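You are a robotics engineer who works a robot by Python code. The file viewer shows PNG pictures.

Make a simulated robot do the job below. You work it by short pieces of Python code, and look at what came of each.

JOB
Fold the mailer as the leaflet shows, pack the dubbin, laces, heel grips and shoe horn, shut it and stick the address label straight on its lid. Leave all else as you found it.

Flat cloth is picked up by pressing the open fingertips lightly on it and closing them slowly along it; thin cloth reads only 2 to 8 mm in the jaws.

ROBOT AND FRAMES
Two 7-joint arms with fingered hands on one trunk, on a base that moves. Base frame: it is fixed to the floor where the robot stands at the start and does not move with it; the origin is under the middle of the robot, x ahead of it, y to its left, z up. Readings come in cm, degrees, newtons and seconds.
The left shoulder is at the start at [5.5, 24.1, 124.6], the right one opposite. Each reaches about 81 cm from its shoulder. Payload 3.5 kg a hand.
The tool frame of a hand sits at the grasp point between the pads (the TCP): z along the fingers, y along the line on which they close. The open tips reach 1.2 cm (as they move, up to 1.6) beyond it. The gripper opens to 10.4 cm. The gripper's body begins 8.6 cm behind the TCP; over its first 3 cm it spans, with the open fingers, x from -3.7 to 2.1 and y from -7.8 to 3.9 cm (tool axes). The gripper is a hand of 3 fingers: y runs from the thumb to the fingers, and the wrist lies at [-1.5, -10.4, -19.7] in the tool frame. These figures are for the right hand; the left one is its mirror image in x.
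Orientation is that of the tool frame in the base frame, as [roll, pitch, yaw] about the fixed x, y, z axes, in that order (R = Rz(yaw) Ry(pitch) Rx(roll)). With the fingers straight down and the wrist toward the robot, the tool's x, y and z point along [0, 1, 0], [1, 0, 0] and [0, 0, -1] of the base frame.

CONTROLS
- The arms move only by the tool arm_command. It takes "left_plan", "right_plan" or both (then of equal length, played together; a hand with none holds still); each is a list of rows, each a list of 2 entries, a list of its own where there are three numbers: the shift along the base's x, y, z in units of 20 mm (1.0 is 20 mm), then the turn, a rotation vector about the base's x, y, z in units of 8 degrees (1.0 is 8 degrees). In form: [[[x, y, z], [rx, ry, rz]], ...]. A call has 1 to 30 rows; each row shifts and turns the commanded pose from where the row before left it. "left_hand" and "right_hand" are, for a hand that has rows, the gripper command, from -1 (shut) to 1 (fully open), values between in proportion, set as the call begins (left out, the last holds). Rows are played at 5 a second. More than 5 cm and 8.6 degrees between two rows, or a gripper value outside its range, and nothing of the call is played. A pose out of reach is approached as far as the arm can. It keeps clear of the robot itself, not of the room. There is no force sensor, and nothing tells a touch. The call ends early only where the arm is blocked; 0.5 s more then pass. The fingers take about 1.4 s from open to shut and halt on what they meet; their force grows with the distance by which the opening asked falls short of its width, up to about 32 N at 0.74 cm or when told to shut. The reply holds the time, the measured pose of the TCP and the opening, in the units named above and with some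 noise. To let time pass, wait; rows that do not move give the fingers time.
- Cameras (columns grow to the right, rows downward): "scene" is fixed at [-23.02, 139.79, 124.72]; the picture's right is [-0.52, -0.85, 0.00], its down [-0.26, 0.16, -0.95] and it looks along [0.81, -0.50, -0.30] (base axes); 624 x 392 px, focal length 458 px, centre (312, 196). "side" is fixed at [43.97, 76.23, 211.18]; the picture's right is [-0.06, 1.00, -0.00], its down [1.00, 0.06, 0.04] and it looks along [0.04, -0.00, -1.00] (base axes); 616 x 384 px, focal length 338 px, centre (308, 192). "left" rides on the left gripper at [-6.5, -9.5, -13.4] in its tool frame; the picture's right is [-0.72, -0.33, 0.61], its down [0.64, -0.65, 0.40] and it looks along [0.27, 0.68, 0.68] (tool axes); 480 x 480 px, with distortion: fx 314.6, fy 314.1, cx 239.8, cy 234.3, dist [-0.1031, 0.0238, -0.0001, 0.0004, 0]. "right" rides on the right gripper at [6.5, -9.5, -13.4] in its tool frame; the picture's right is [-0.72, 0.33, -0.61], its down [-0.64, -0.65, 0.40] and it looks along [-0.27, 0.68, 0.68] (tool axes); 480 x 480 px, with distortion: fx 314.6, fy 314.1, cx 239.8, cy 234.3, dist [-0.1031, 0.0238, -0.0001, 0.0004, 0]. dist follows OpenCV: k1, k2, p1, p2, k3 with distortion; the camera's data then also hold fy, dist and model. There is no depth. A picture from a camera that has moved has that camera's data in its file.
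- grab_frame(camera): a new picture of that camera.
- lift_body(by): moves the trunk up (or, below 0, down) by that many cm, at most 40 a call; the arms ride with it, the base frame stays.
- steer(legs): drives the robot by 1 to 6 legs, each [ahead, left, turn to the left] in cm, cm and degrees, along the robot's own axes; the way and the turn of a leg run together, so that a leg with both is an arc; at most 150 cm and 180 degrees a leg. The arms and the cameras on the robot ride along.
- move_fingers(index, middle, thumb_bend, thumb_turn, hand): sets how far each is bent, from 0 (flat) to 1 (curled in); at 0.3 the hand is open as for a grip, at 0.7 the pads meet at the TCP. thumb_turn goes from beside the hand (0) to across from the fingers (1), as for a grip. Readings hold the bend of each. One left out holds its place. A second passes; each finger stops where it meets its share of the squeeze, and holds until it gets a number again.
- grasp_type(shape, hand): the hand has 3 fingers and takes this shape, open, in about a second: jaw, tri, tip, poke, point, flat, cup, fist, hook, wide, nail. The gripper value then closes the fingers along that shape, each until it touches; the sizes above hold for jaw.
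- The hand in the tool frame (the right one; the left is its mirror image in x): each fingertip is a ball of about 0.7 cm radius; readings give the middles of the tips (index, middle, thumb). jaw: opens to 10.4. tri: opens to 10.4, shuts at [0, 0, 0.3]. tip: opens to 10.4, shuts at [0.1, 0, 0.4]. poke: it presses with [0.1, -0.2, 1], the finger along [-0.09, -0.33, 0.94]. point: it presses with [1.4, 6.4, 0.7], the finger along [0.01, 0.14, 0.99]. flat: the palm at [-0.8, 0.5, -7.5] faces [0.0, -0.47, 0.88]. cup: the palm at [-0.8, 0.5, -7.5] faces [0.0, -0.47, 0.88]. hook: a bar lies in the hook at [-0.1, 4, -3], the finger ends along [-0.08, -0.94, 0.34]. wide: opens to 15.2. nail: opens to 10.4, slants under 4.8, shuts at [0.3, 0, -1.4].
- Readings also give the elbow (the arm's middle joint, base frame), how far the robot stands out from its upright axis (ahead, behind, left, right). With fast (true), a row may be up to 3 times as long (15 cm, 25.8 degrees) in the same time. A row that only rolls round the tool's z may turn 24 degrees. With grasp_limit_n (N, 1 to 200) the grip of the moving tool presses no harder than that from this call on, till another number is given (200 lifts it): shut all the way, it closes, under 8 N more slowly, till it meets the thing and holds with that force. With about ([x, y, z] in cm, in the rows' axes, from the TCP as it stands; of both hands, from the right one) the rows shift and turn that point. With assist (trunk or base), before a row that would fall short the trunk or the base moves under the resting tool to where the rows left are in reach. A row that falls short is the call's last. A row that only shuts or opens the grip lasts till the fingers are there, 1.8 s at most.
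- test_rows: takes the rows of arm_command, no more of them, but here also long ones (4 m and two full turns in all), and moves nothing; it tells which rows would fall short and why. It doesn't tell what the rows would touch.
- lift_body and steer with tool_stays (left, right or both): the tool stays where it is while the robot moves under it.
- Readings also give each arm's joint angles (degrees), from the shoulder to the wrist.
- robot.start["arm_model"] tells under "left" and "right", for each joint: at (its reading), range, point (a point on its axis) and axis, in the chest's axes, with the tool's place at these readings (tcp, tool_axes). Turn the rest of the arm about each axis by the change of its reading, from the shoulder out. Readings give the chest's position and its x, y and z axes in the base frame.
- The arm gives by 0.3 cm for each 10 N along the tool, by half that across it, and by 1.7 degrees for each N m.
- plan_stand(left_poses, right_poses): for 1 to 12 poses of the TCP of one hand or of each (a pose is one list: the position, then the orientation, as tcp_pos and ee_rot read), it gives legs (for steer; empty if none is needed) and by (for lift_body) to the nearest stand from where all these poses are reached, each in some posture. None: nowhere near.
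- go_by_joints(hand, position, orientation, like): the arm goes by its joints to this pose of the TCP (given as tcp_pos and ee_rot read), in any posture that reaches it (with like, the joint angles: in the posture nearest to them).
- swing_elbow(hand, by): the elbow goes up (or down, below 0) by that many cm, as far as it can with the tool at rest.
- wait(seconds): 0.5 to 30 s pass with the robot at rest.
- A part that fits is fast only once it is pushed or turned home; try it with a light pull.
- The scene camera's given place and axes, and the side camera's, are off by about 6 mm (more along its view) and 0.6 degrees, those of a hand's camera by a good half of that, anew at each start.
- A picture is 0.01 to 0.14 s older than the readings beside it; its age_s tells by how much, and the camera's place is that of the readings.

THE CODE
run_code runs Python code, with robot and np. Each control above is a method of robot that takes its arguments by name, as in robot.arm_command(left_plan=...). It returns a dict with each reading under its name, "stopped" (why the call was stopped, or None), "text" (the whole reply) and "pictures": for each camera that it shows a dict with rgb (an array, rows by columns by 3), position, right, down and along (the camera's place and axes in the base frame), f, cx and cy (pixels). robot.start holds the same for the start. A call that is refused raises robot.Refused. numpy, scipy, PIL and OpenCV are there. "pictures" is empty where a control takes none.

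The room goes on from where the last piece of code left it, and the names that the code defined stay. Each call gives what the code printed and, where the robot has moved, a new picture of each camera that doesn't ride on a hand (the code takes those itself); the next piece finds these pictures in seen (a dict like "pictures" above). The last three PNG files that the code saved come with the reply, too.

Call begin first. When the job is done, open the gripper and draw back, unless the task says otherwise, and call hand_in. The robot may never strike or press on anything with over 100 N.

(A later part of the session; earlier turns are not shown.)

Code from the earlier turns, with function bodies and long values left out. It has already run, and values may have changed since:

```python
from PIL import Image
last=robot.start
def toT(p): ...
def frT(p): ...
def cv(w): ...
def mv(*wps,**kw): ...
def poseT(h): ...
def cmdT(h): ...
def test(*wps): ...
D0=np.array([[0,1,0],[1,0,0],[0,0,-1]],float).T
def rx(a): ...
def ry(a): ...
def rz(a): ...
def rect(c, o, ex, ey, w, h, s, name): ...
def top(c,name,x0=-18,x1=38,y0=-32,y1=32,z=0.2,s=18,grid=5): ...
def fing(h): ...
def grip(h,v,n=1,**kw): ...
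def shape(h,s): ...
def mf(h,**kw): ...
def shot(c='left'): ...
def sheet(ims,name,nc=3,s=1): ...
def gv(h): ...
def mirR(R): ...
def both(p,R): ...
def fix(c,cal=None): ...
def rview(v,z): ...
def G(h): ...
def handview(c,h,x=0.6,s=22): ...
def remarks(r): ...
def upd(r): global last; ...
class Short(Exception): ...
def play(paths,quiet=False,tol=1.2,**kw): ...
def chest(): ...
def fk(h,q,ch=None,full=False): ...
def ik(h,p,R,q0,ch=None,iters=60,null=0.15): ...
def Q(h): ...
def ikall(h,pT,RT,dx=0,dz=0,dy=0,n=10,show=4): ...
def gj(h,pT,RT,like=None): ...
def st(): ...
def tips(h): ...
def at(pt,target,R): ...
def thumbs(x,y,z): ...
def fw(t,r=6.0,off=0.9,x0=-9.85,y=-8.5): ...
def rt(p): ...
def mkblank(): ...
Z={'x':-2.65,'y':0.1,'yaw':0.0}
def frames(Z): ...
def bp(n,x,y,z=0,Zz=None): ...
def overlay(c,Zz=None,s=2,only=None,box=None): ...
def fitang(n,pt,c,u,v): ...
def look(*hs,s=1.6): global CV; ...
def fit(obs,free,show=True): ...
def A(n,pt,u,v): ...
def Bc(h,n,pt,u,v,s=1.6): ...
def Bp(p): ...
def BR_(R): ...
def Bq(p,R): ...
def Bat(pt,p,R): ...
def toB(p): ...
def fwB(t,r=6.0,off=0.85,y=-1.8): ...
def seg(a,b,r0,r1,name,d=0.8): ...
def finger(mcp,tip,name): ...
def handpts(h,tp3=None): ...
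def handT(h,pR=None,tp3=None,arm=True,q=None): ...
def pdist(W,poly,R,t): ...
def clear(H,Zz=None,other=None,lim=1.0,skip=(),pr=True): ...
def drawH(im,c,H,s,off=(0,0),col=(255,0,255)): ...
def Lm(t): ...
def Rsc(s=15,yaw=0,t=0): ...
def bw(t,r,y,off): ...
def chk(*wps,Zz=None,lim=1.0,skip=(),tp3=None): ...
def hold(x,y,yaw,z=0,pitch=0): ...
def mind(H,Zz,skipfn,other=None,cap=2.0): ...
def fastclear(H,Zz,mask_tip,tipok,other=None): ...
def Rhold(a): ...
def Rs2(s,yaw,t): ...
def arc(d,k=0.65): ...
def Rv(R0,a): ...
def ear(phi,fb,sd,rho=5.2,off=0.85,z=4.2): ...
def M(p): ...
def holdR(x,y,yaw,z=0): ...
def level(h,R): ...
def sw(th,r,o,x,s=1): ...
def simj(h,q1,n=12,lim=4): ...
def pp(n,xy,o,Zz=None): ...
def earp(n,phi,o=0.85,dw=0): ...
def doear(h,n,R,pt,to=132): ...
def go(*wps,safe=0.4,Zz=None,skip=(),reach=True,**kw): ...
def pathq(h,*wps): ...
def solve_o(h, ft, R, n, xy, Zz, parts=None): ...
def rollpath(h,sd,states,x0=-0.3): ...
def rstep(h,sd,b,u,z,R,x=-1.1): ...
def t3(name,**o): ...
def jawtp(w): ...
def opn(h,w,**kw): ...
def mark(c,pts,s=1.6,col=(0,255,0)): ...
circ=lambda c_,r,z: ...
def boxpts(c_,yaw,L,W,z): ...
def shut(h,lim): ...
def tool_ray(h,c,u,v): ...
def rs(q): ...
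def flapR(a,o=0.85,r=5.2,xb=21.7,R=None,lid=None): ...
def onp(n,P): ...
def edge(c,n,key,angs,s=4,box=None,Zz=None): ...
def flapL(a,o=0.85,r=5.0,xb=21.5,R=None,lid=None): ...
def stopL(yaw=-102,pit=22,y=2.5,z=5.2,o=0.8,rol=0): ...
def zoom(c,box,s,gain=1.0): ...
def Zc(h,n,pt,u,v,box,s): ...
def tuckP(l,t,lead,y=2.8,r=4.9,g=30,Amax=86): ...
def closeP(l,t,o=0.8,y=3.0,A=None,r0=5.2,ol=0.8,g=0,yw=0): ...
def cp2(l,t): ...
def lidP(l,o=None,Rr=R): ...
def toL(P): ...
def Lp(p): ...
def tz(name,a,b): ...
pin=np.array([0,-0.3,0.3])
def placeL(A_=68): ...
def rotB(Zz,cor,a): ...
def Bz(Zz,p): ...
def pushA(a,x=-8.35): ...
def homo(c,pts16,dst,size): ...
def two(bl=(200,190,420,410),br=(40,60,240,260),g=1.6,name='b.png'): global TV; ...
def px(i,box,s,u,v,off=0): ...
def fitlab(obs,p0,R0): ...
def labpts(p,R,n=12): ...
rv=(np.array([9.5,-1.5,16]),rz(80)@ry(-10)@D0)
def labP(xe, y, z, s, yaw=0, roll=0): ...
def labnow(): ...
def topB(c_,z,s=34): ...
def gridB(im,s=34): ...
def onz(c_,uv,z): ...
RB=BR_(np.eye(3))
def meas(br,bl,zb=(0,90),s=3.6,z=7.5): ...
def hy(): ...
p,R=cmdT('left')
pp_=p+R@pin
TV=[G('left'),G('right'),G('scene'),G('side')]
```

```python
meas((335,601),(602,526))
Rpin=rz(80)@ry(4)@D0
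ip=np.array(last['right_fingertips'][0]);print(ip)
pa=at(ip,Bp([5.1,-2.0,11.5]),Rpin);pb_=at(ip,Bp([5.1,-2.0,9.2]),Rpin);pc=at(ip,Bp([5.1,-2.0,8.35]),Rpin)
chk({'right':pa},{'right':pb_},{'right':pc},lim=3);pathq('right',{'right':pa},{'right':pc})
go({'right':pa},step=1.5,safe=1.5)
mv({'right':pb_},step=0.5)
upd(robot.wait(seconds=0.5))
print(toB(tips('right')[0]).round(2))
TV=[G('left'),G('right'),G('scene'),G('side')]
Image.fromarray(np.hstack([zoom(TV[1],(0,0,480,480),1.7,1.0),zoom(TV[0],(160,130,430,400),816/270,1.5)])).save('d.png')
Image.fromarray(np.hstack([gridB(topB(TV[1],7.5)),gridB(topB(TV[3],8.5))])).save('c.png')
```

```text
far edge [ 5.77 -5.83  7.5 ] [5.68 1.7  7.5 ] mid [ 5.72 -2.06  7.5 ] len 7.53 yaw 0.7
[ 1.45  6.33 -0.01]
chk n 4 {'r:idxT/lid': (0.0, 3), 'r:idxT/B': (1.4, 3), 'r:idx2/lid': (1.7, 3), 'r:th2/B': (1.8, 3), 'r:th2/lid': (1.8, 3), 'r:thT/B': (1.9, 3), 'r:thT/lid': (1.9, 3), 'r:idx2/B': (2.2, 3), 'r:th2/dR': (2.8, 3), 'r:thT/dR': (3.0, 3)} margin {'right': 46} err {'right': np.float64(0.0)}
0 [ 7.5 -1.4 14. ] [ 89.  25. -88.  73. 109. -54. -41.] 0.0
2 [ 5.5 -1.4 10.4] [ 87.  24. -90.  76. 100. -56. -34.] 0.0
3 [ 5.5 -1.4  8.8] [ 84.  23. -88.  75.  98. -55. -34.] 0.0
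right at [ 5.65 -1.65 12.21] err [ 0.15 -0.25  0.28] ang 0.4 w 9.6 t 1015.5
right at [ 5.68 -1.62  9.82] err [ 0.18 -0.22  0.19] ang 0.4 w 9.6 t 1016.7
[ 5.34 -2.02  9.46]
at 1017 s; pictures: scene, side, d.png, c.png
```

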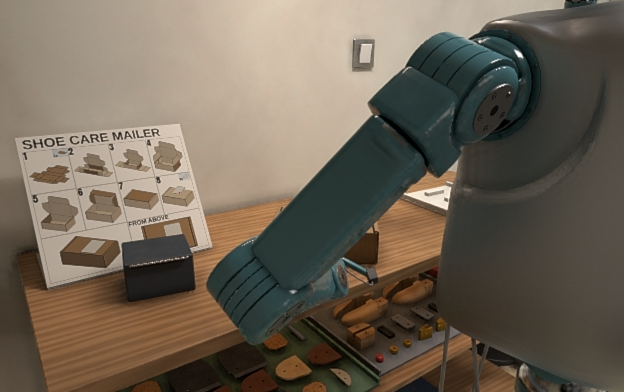

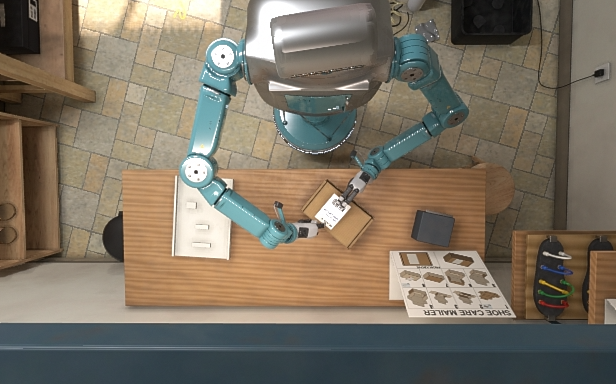

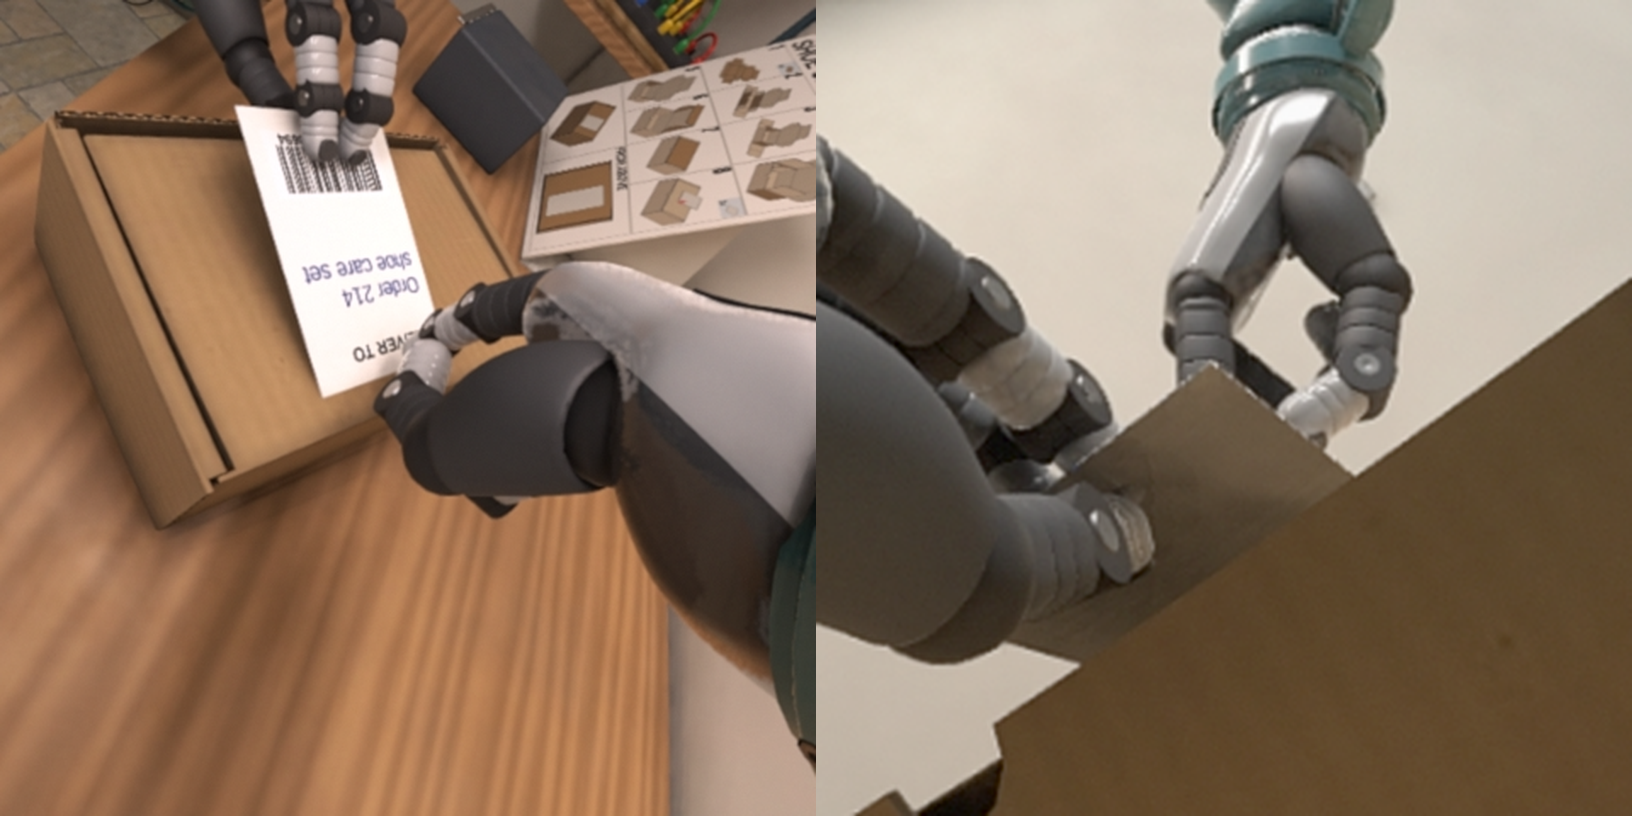

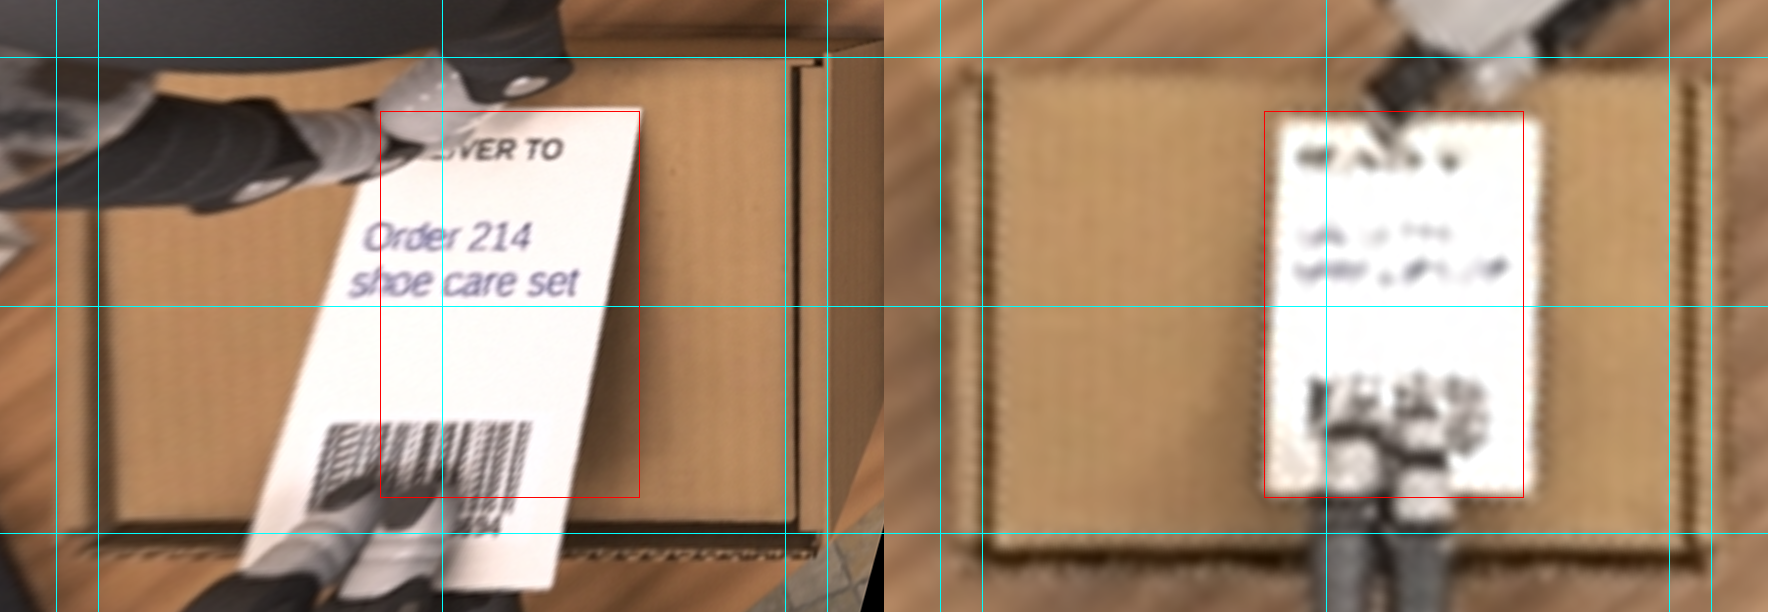

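```python
def nud(h,d,step=0.15):
    p,R=cmdT(h);mv({h:(p+RB@np.array(d,float),R)},step=step,quiet=True)
nud('right',[-0.36,0,-0.6],0.3);upd(robot.wait(seconds=0.5))
ims=[]
for k in range(4):
    print(k,toB(tips('right')[0]).round(2),(poseT('right')[0]-cmdT('right')[0]).round(2),last['right_fingertips'][0],last['right_bend'][0],last['left_fingertips'][2])
    ims.append(zoom(G('right'),(170,150,290,270),3.3,0.8))
    if k<3: nud('right',[0,0,-0.15]);upd(robot.wait(seconds=0.5))
Image.fromarray(np.hstack(ims)).save('d.png')
```

```text
0 [ 4.88 -2.08  8.67] [ 0.04 -0.16  0.02] [1.45, 6.33, -0.01] 0.29 [0.06, -0.71, 0.2]
1 [ 5.04 -2.09  8.62] [ 0.15 -0.26  0.13] [1.45, 6.33, -0.01] 0.29 [0.06, -0.71, 0.2]
2 [ 4.96 -2.1   8.42] [ 0.08 -0.22  0.08] [1.45, 6.33, -0.01] 0.29 [0.06, -0.71, 0.2]
3 [ 5.02 -2.09  8.44] [ 0.09 -0.19  0.23] [1.39, 6.28, -0.01] 0.29 [0.04, -0.84, 0.17]
at 1022 s; pictures: scene, side, d.png
```

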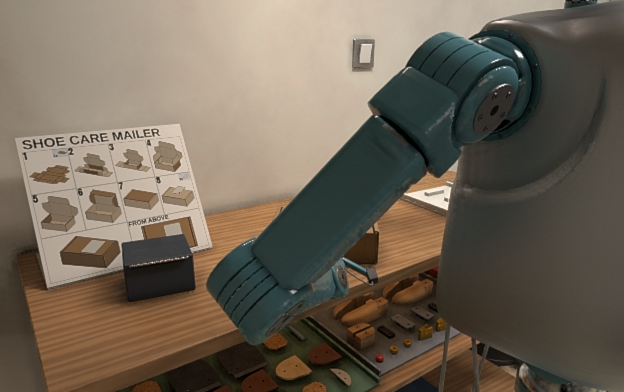

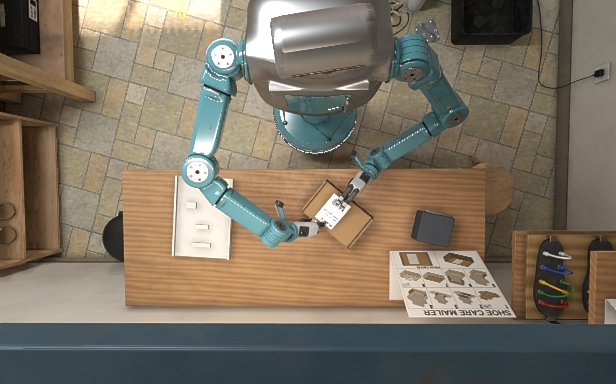

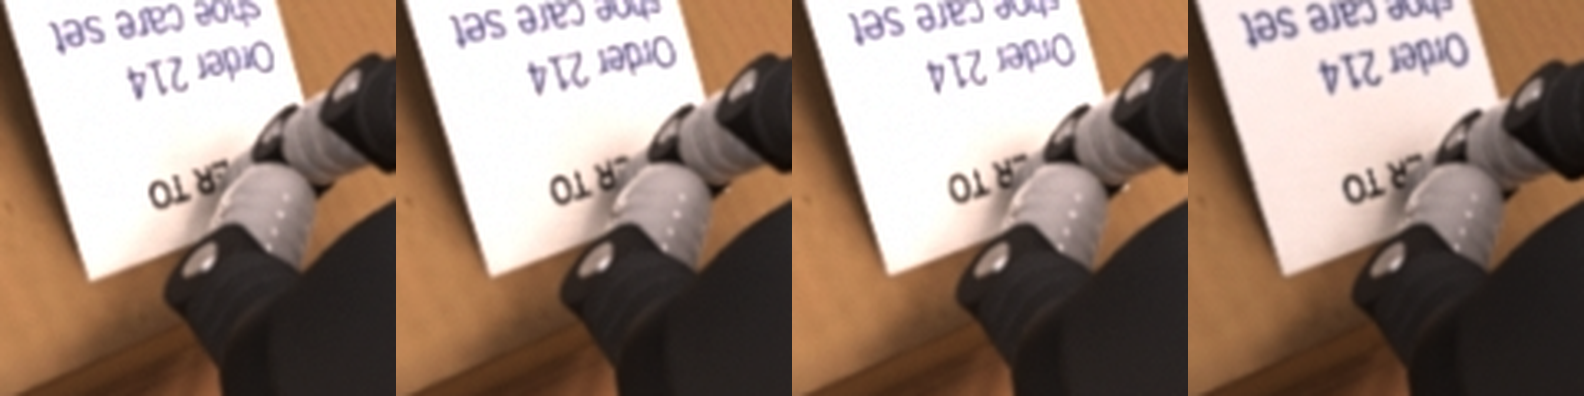

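```python
mf('left',index=0.55,middle=0.55);print(fing('left'))
c0_=G('right')
nud('left',[-0.6,0,0.05],0.15);upd(robot.wait(seconds=0.5))
TV=[G('left'),G('right'),G('scene'),G('side')]
Image.fromarray(np.hstack([zoom(c0_,(40,0,320,280),2.8,1.0),zoom(TV[1],(40,0,320,280),2.8,1.0)])).save('d.png')
Image.fromarray(np.hstack([gridB(topB(TV[1],7.5)),gridB(topB(TV[3],8.5))])).save('c.png');print(fing('left'),toB(tips('left')[2]))
```

```text
('fingers', 0.46, [0.68, 0.66, 0.68, 1.0], [[-0.78, 1.02, 0.43], [1.09, 1.31, 0.23], [0.05, -0.82, 0.32]])
('fingers', 1.7, [0.57, 0.57, 0.69, 1.0], [[-0.85, 2.22, 0.44], [1.13, 2.39, 0.4], [0.04, -0.94, 0.26]]) [-4.66 -2.46  9.56]
at 1025 s; pictures: scene, side, d.png, c.png
```

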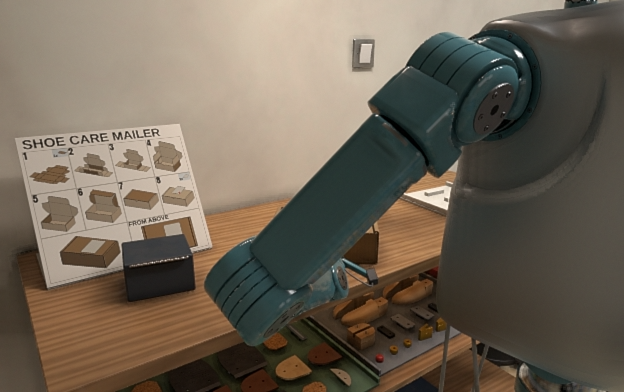

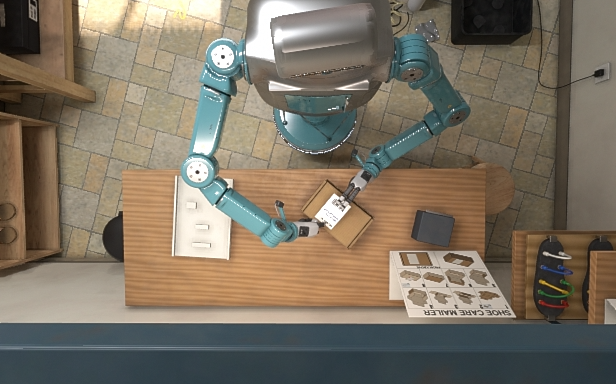

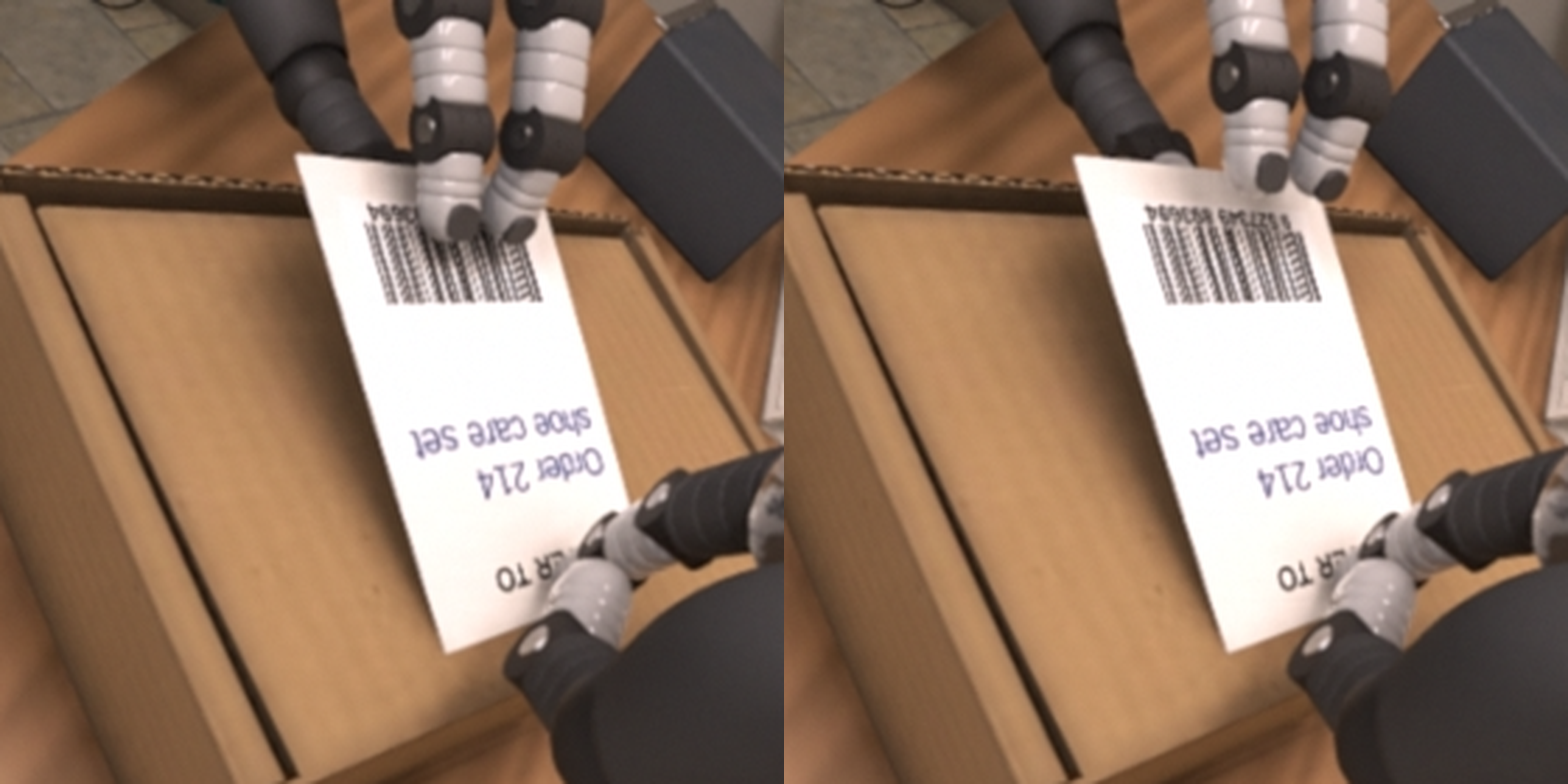

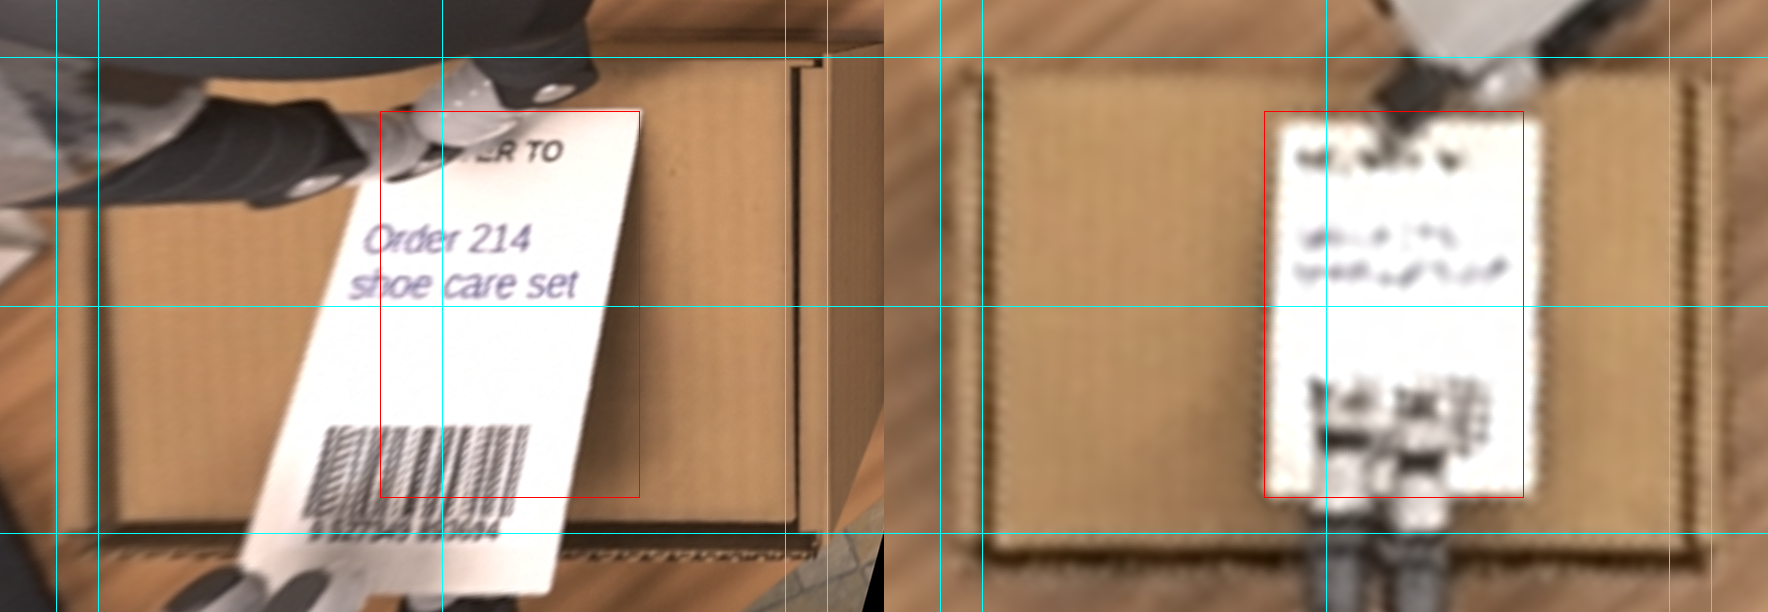

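```python
import inspect
st()
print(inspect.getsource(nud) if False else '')
TV=[G('left'),G('right'),G('scene'),G('side')]
from PIL import Image
Image.fromarray(np.hstack([TV[0]['rgb'],TV[1]['rgb']])).resize((1600,800),Image.LANCZOS).save('a.png')
print(tips('left'),tips('right'))
```

```text
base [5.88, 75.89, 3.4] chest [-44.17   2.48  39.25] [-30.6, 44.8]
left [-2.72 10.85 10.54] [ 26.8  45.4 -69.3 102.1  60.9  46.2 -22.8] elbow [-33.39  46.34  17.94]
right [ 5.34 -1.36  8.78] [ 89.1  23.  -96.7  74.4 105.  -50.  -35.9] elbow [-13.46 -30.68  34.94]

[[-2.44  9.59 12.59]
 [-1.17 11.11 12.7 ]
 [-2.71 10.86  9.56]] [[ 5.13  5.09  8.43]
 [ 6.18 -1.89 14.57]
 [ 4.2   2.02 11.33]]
at 1025 s; pictures: a.png
```

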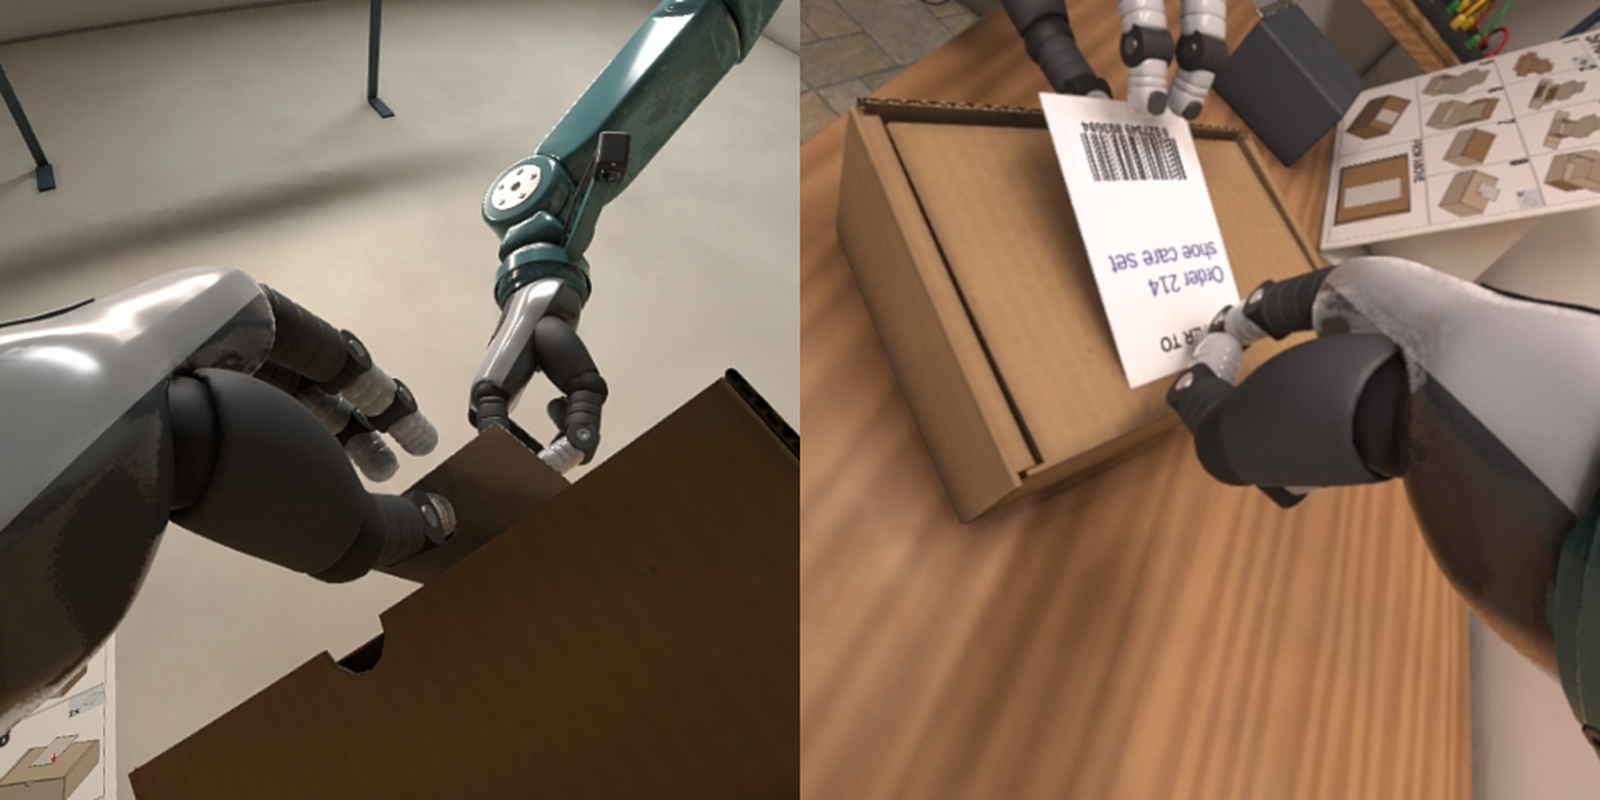

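```python
nud('left',[-0.8,0,0.0],0.1)
TV=[G('left'),G('right'),G('scene'),G('side')]
Image.fromarray(np.hstack([TV[0]['rgb'],TV[1]['rgb']])).resize((1600,800),Image.LANCZOS).save('a.png')
print(toB(tips('left')[2]),toB(tips('right')[0]))
r=gridB(topB(TV[1],7.5)); print(type(r))
```

```text
[-5.44 -2.37  9.82] [ 4.94 -2.04  8.44]
<class 'numpy.ndarray'>
at 1027 s; pictures: scene, side, a.png
```

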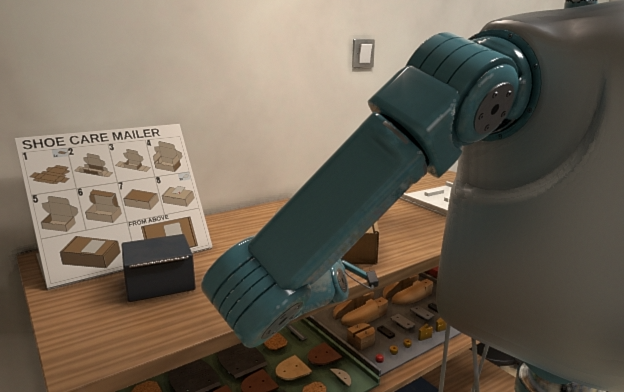

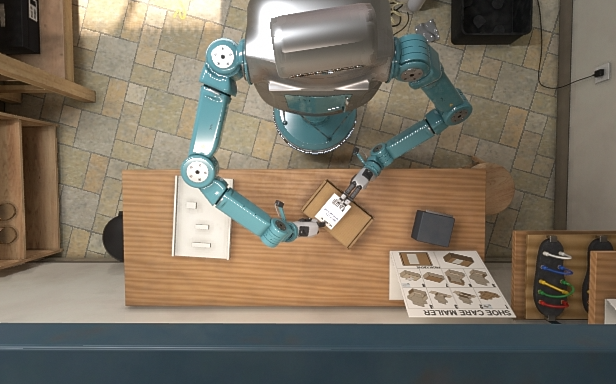

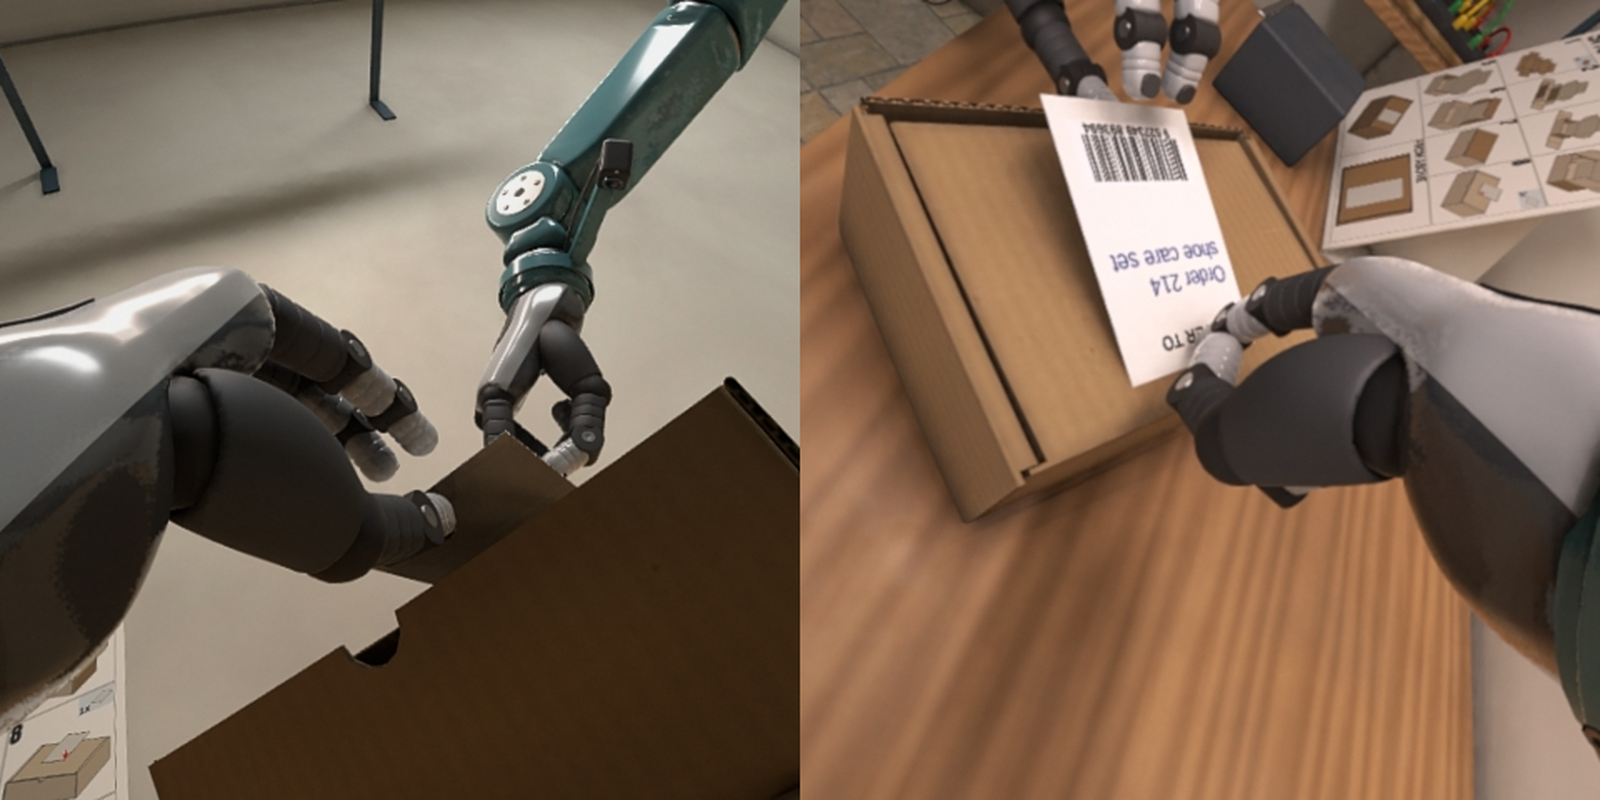

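```python
nud('left',[-0.7,0,-0.1],0.07)
TV=[G('left'),G('right'),G('scene'),G('side')]
Image.fromarray(np.hstack([TV[0]['rgb'],TV[1]['rgb']])).resize((1600,800),Image.LANCZOS).save('a.png')
print(toB(tips('left')[2]),toB(tips('right')[0]))
r=gridB(topB(TV[1],7.5)); print(r.shape); Image.fromarray(r).save('b.png')
```

```text
[-6.16 -2.45  9.66] [ 5.03 -2.08  8.38]
(612, 884, 3)
at 1030 s; pictures: scene, side, a.png, b.png
```

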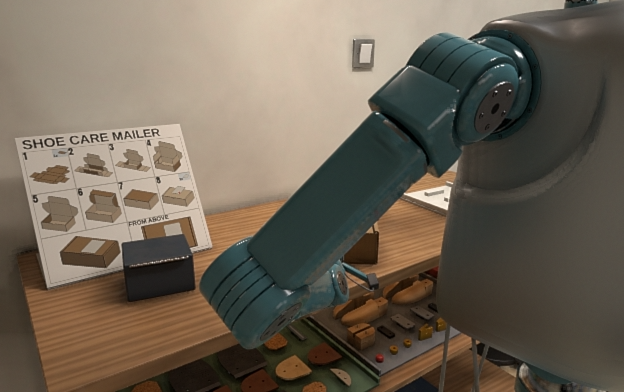

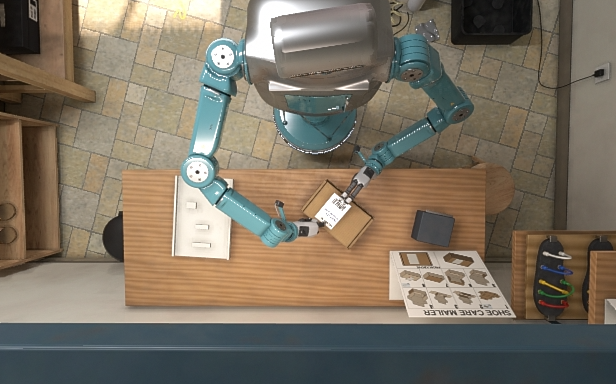

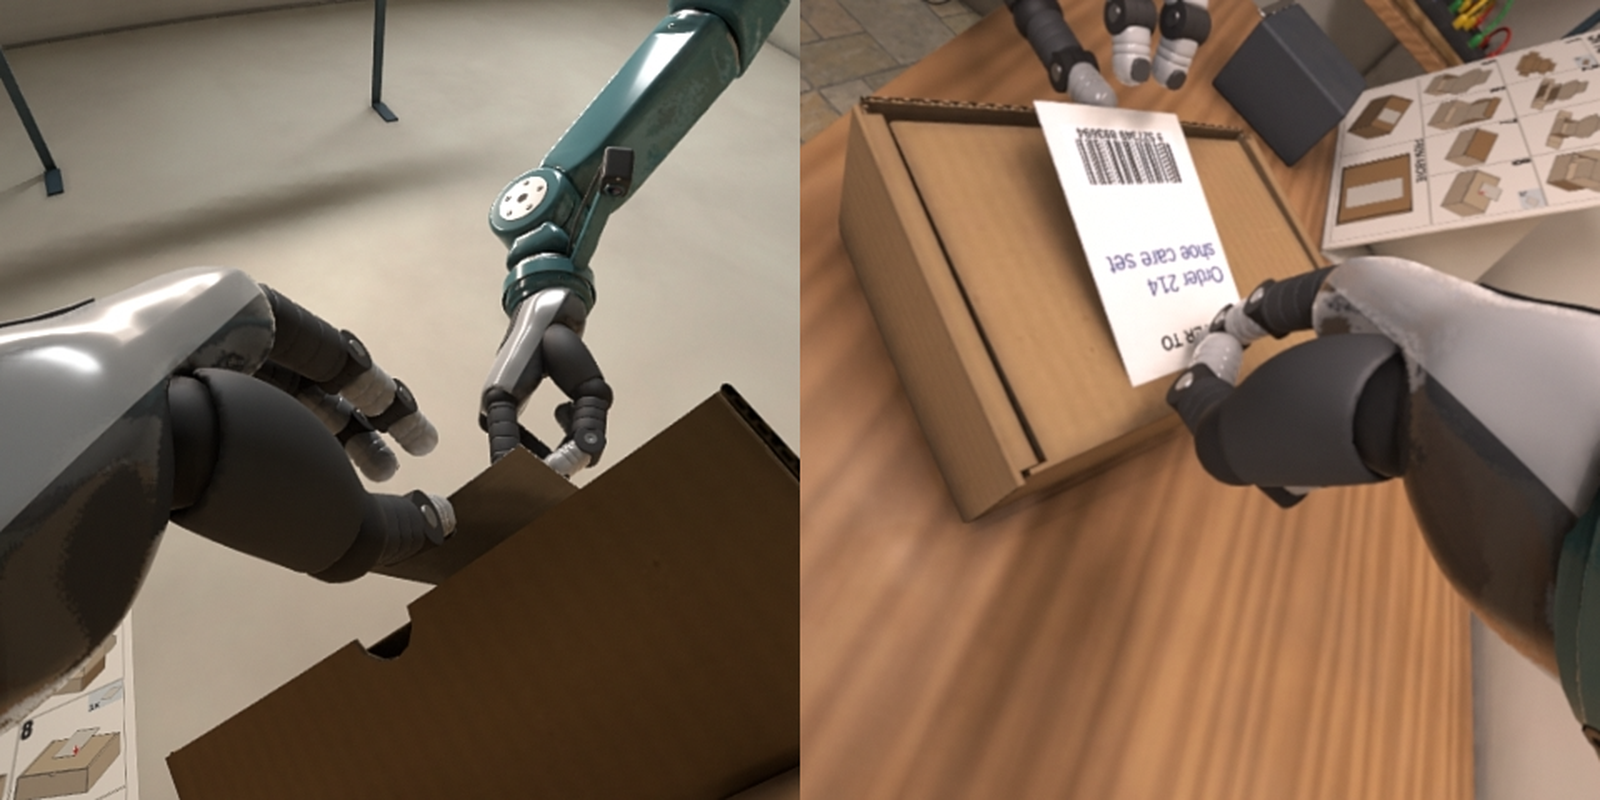

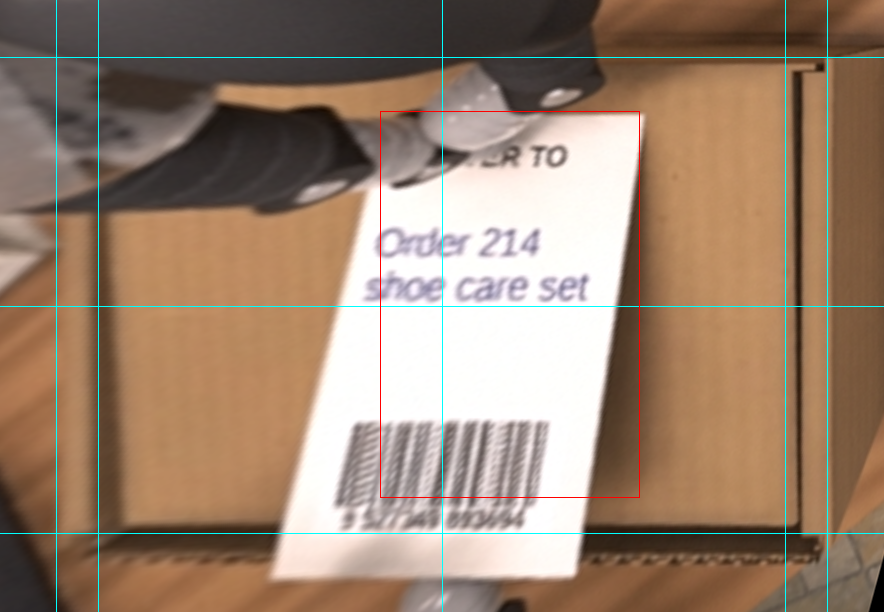

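```python
nud('left',[-0.6,0,-0.1],0.06)
TV=[G('left'),G('right'),G('scene'),G('side')]
Image.fromarray(np.hstack([TV[0]['rgb'],TV[1]['rgb']])).resize((1600,800),Image.LANCZOS).save('a.png')
print(toB(tips('left')[2]),toB(tips('right')[0]))
r=gridB(topB(TV[1],7.4)); Image.fromarray(r).save('b.png')
```

```text
[-6.85 -2.44  9.37] [ 5.01 -2.1   8.32]
at 1032 s; pictures: scene, side, a.png, b.png
```

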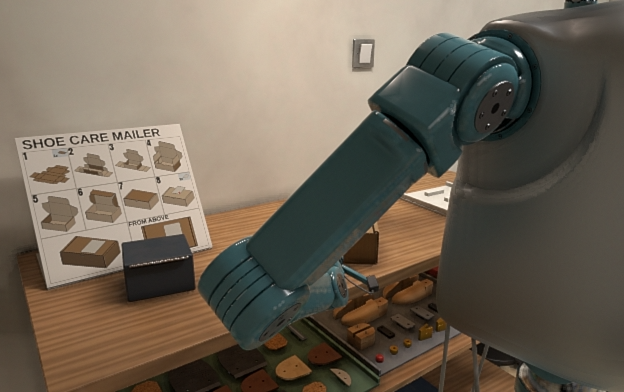

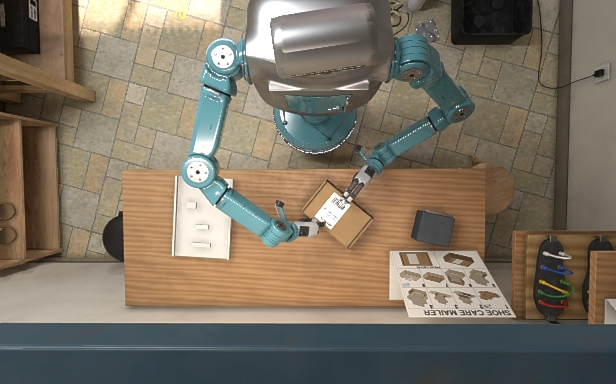

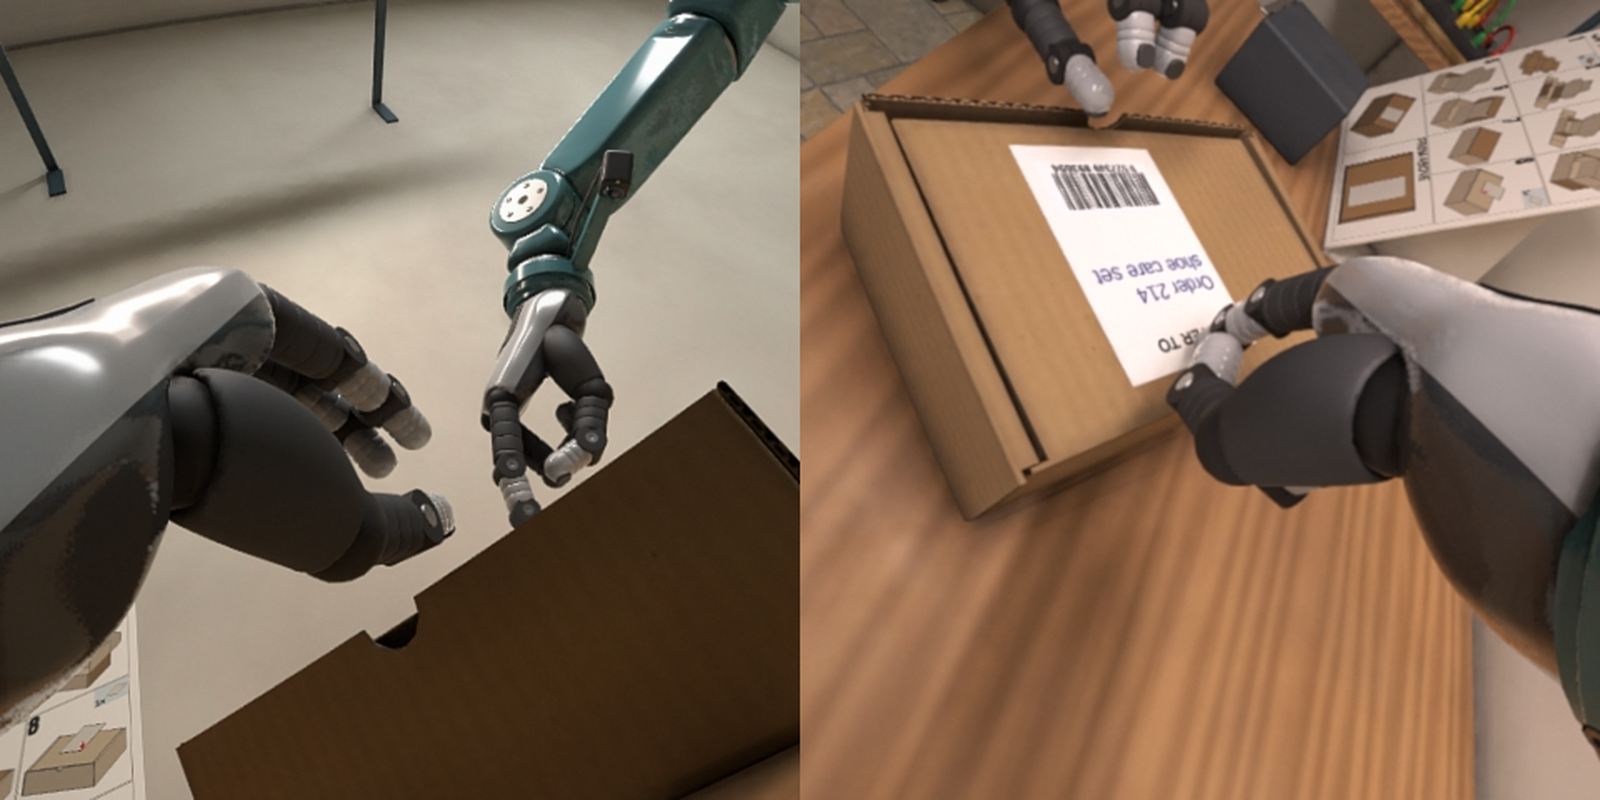

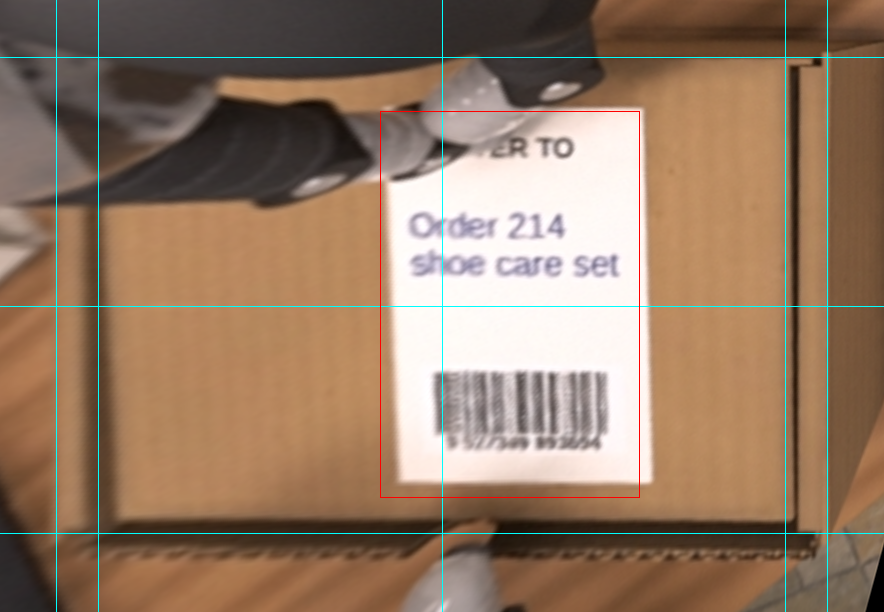

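```python
nud('right',[0,0,-0.35],0.07)
print('right tip',toB(tips('right')[0]), 'cmd',toB(cmdT('right')[0]+cmdT('right')[1]@ip) if callable(cmdT) else None)
nud('left',[-0.5,0,3.0],0.4)
st()
print(toB(tips('left')[2]),toB(tips('right')[0]))
TV=[G('left'),G('right'),G('scene'),G('side')]
Image.fromarray(np.hstack([TV[0]['rgb'],TV[1]['rgb']])).resize((1600,800),Image.LANCZOS).save('a.png')
```

```text
right tip [ 5.13 -2.14  8.16] cmd [ 4.74 -2.    7.8 ]
base [5.88, 75.89, 3.4] chest [-44.16   2.51  39.28] [-30.6, 44.8]
left [-4.6  12.63 13.28] [ 25.1  52.1 -68.1 111.6  64.9  45.4 -26.8] elbow [-34.95  49.06  19.75]
right [ 5.37 -1.41  8.48] [ 88.8  23.  -96.6  74.4 105.  -49.9 -36.2] elbow [-13.35 -30.37  34.93]
[-7.2  -2.28 12.52] [ 5.04 -2.07  8.23]
at 1035 s; pictures: scene, side, a.png
```

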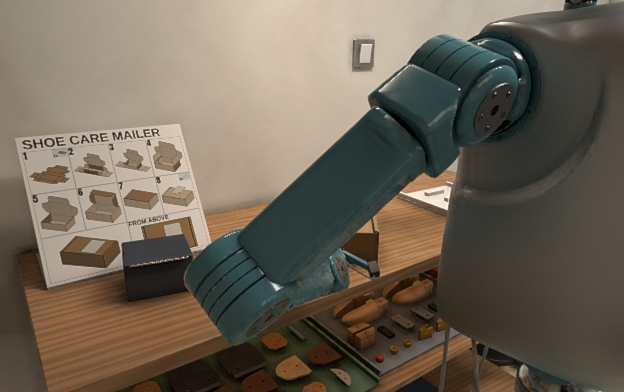

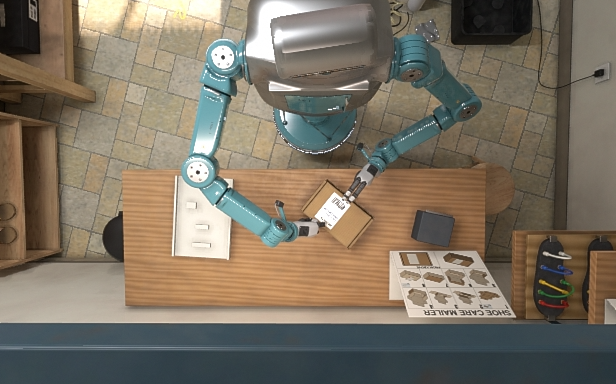

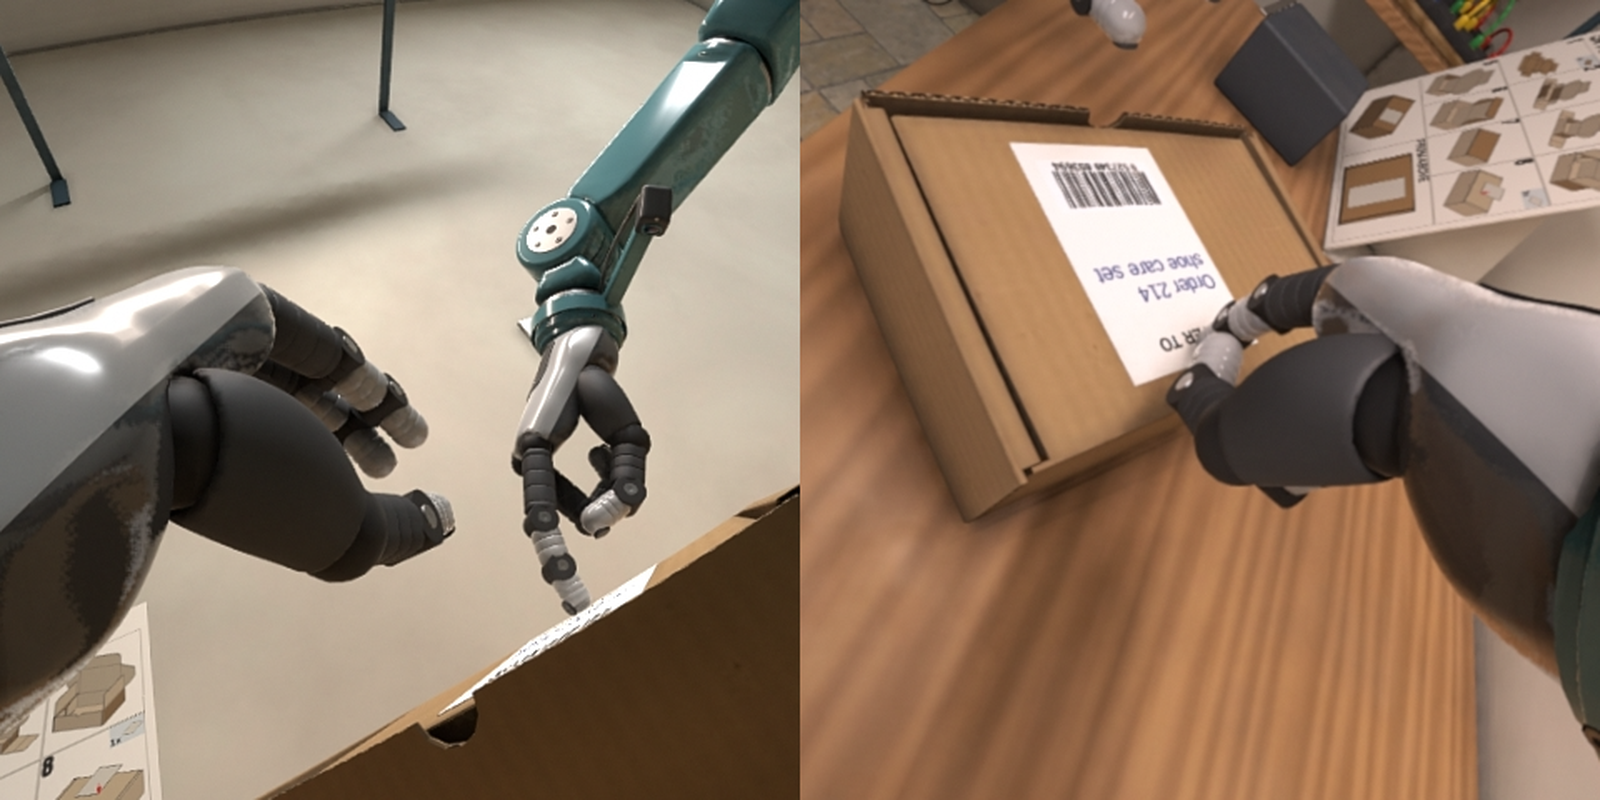

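```python
nud('right',[0,0,2.0],0.3)
nud('left',[-1.5,3.0,6.0],0.8)
st()
mv({'right':rv},step=1.0)
robot.wait(seconds=0.5)
TV=[G('left'),G('right'),G('scene'),G('side')]
Image.fromarray(np.hstack([TV[0]['rgb'],TV[1]['rgb']])).resize((1600,800),Image.LANCZOS).save('a.png')
r=gridB(topB(TV[1],7.35)); Image.fromarray(r).save('b.png')
```

```text
base [5.88, 75.89, 3.4] chest [-44.14   2.51  39.28] [-30.6, 44.8]
left [-3.86 16.03 19.38] [ 26.3  61.8 -62.2 121.4  71.7  41.1 -26.1] elbow [-35.95  52.02  23.96]
right [ 5.49 -1.4  10.25] [ 90.7  23.5 -96.   75.7 104.9 -51.8 -34.5] elbow [-13.21 -30.76  35.4 ]
right at [ 9.72 -1.69 16.02] err [ 0.22 -0.19  0.02] ang 0.4 w 0.0 t 1041.5
at 1042 s; pictures: scene, side, a.png, b.png
```

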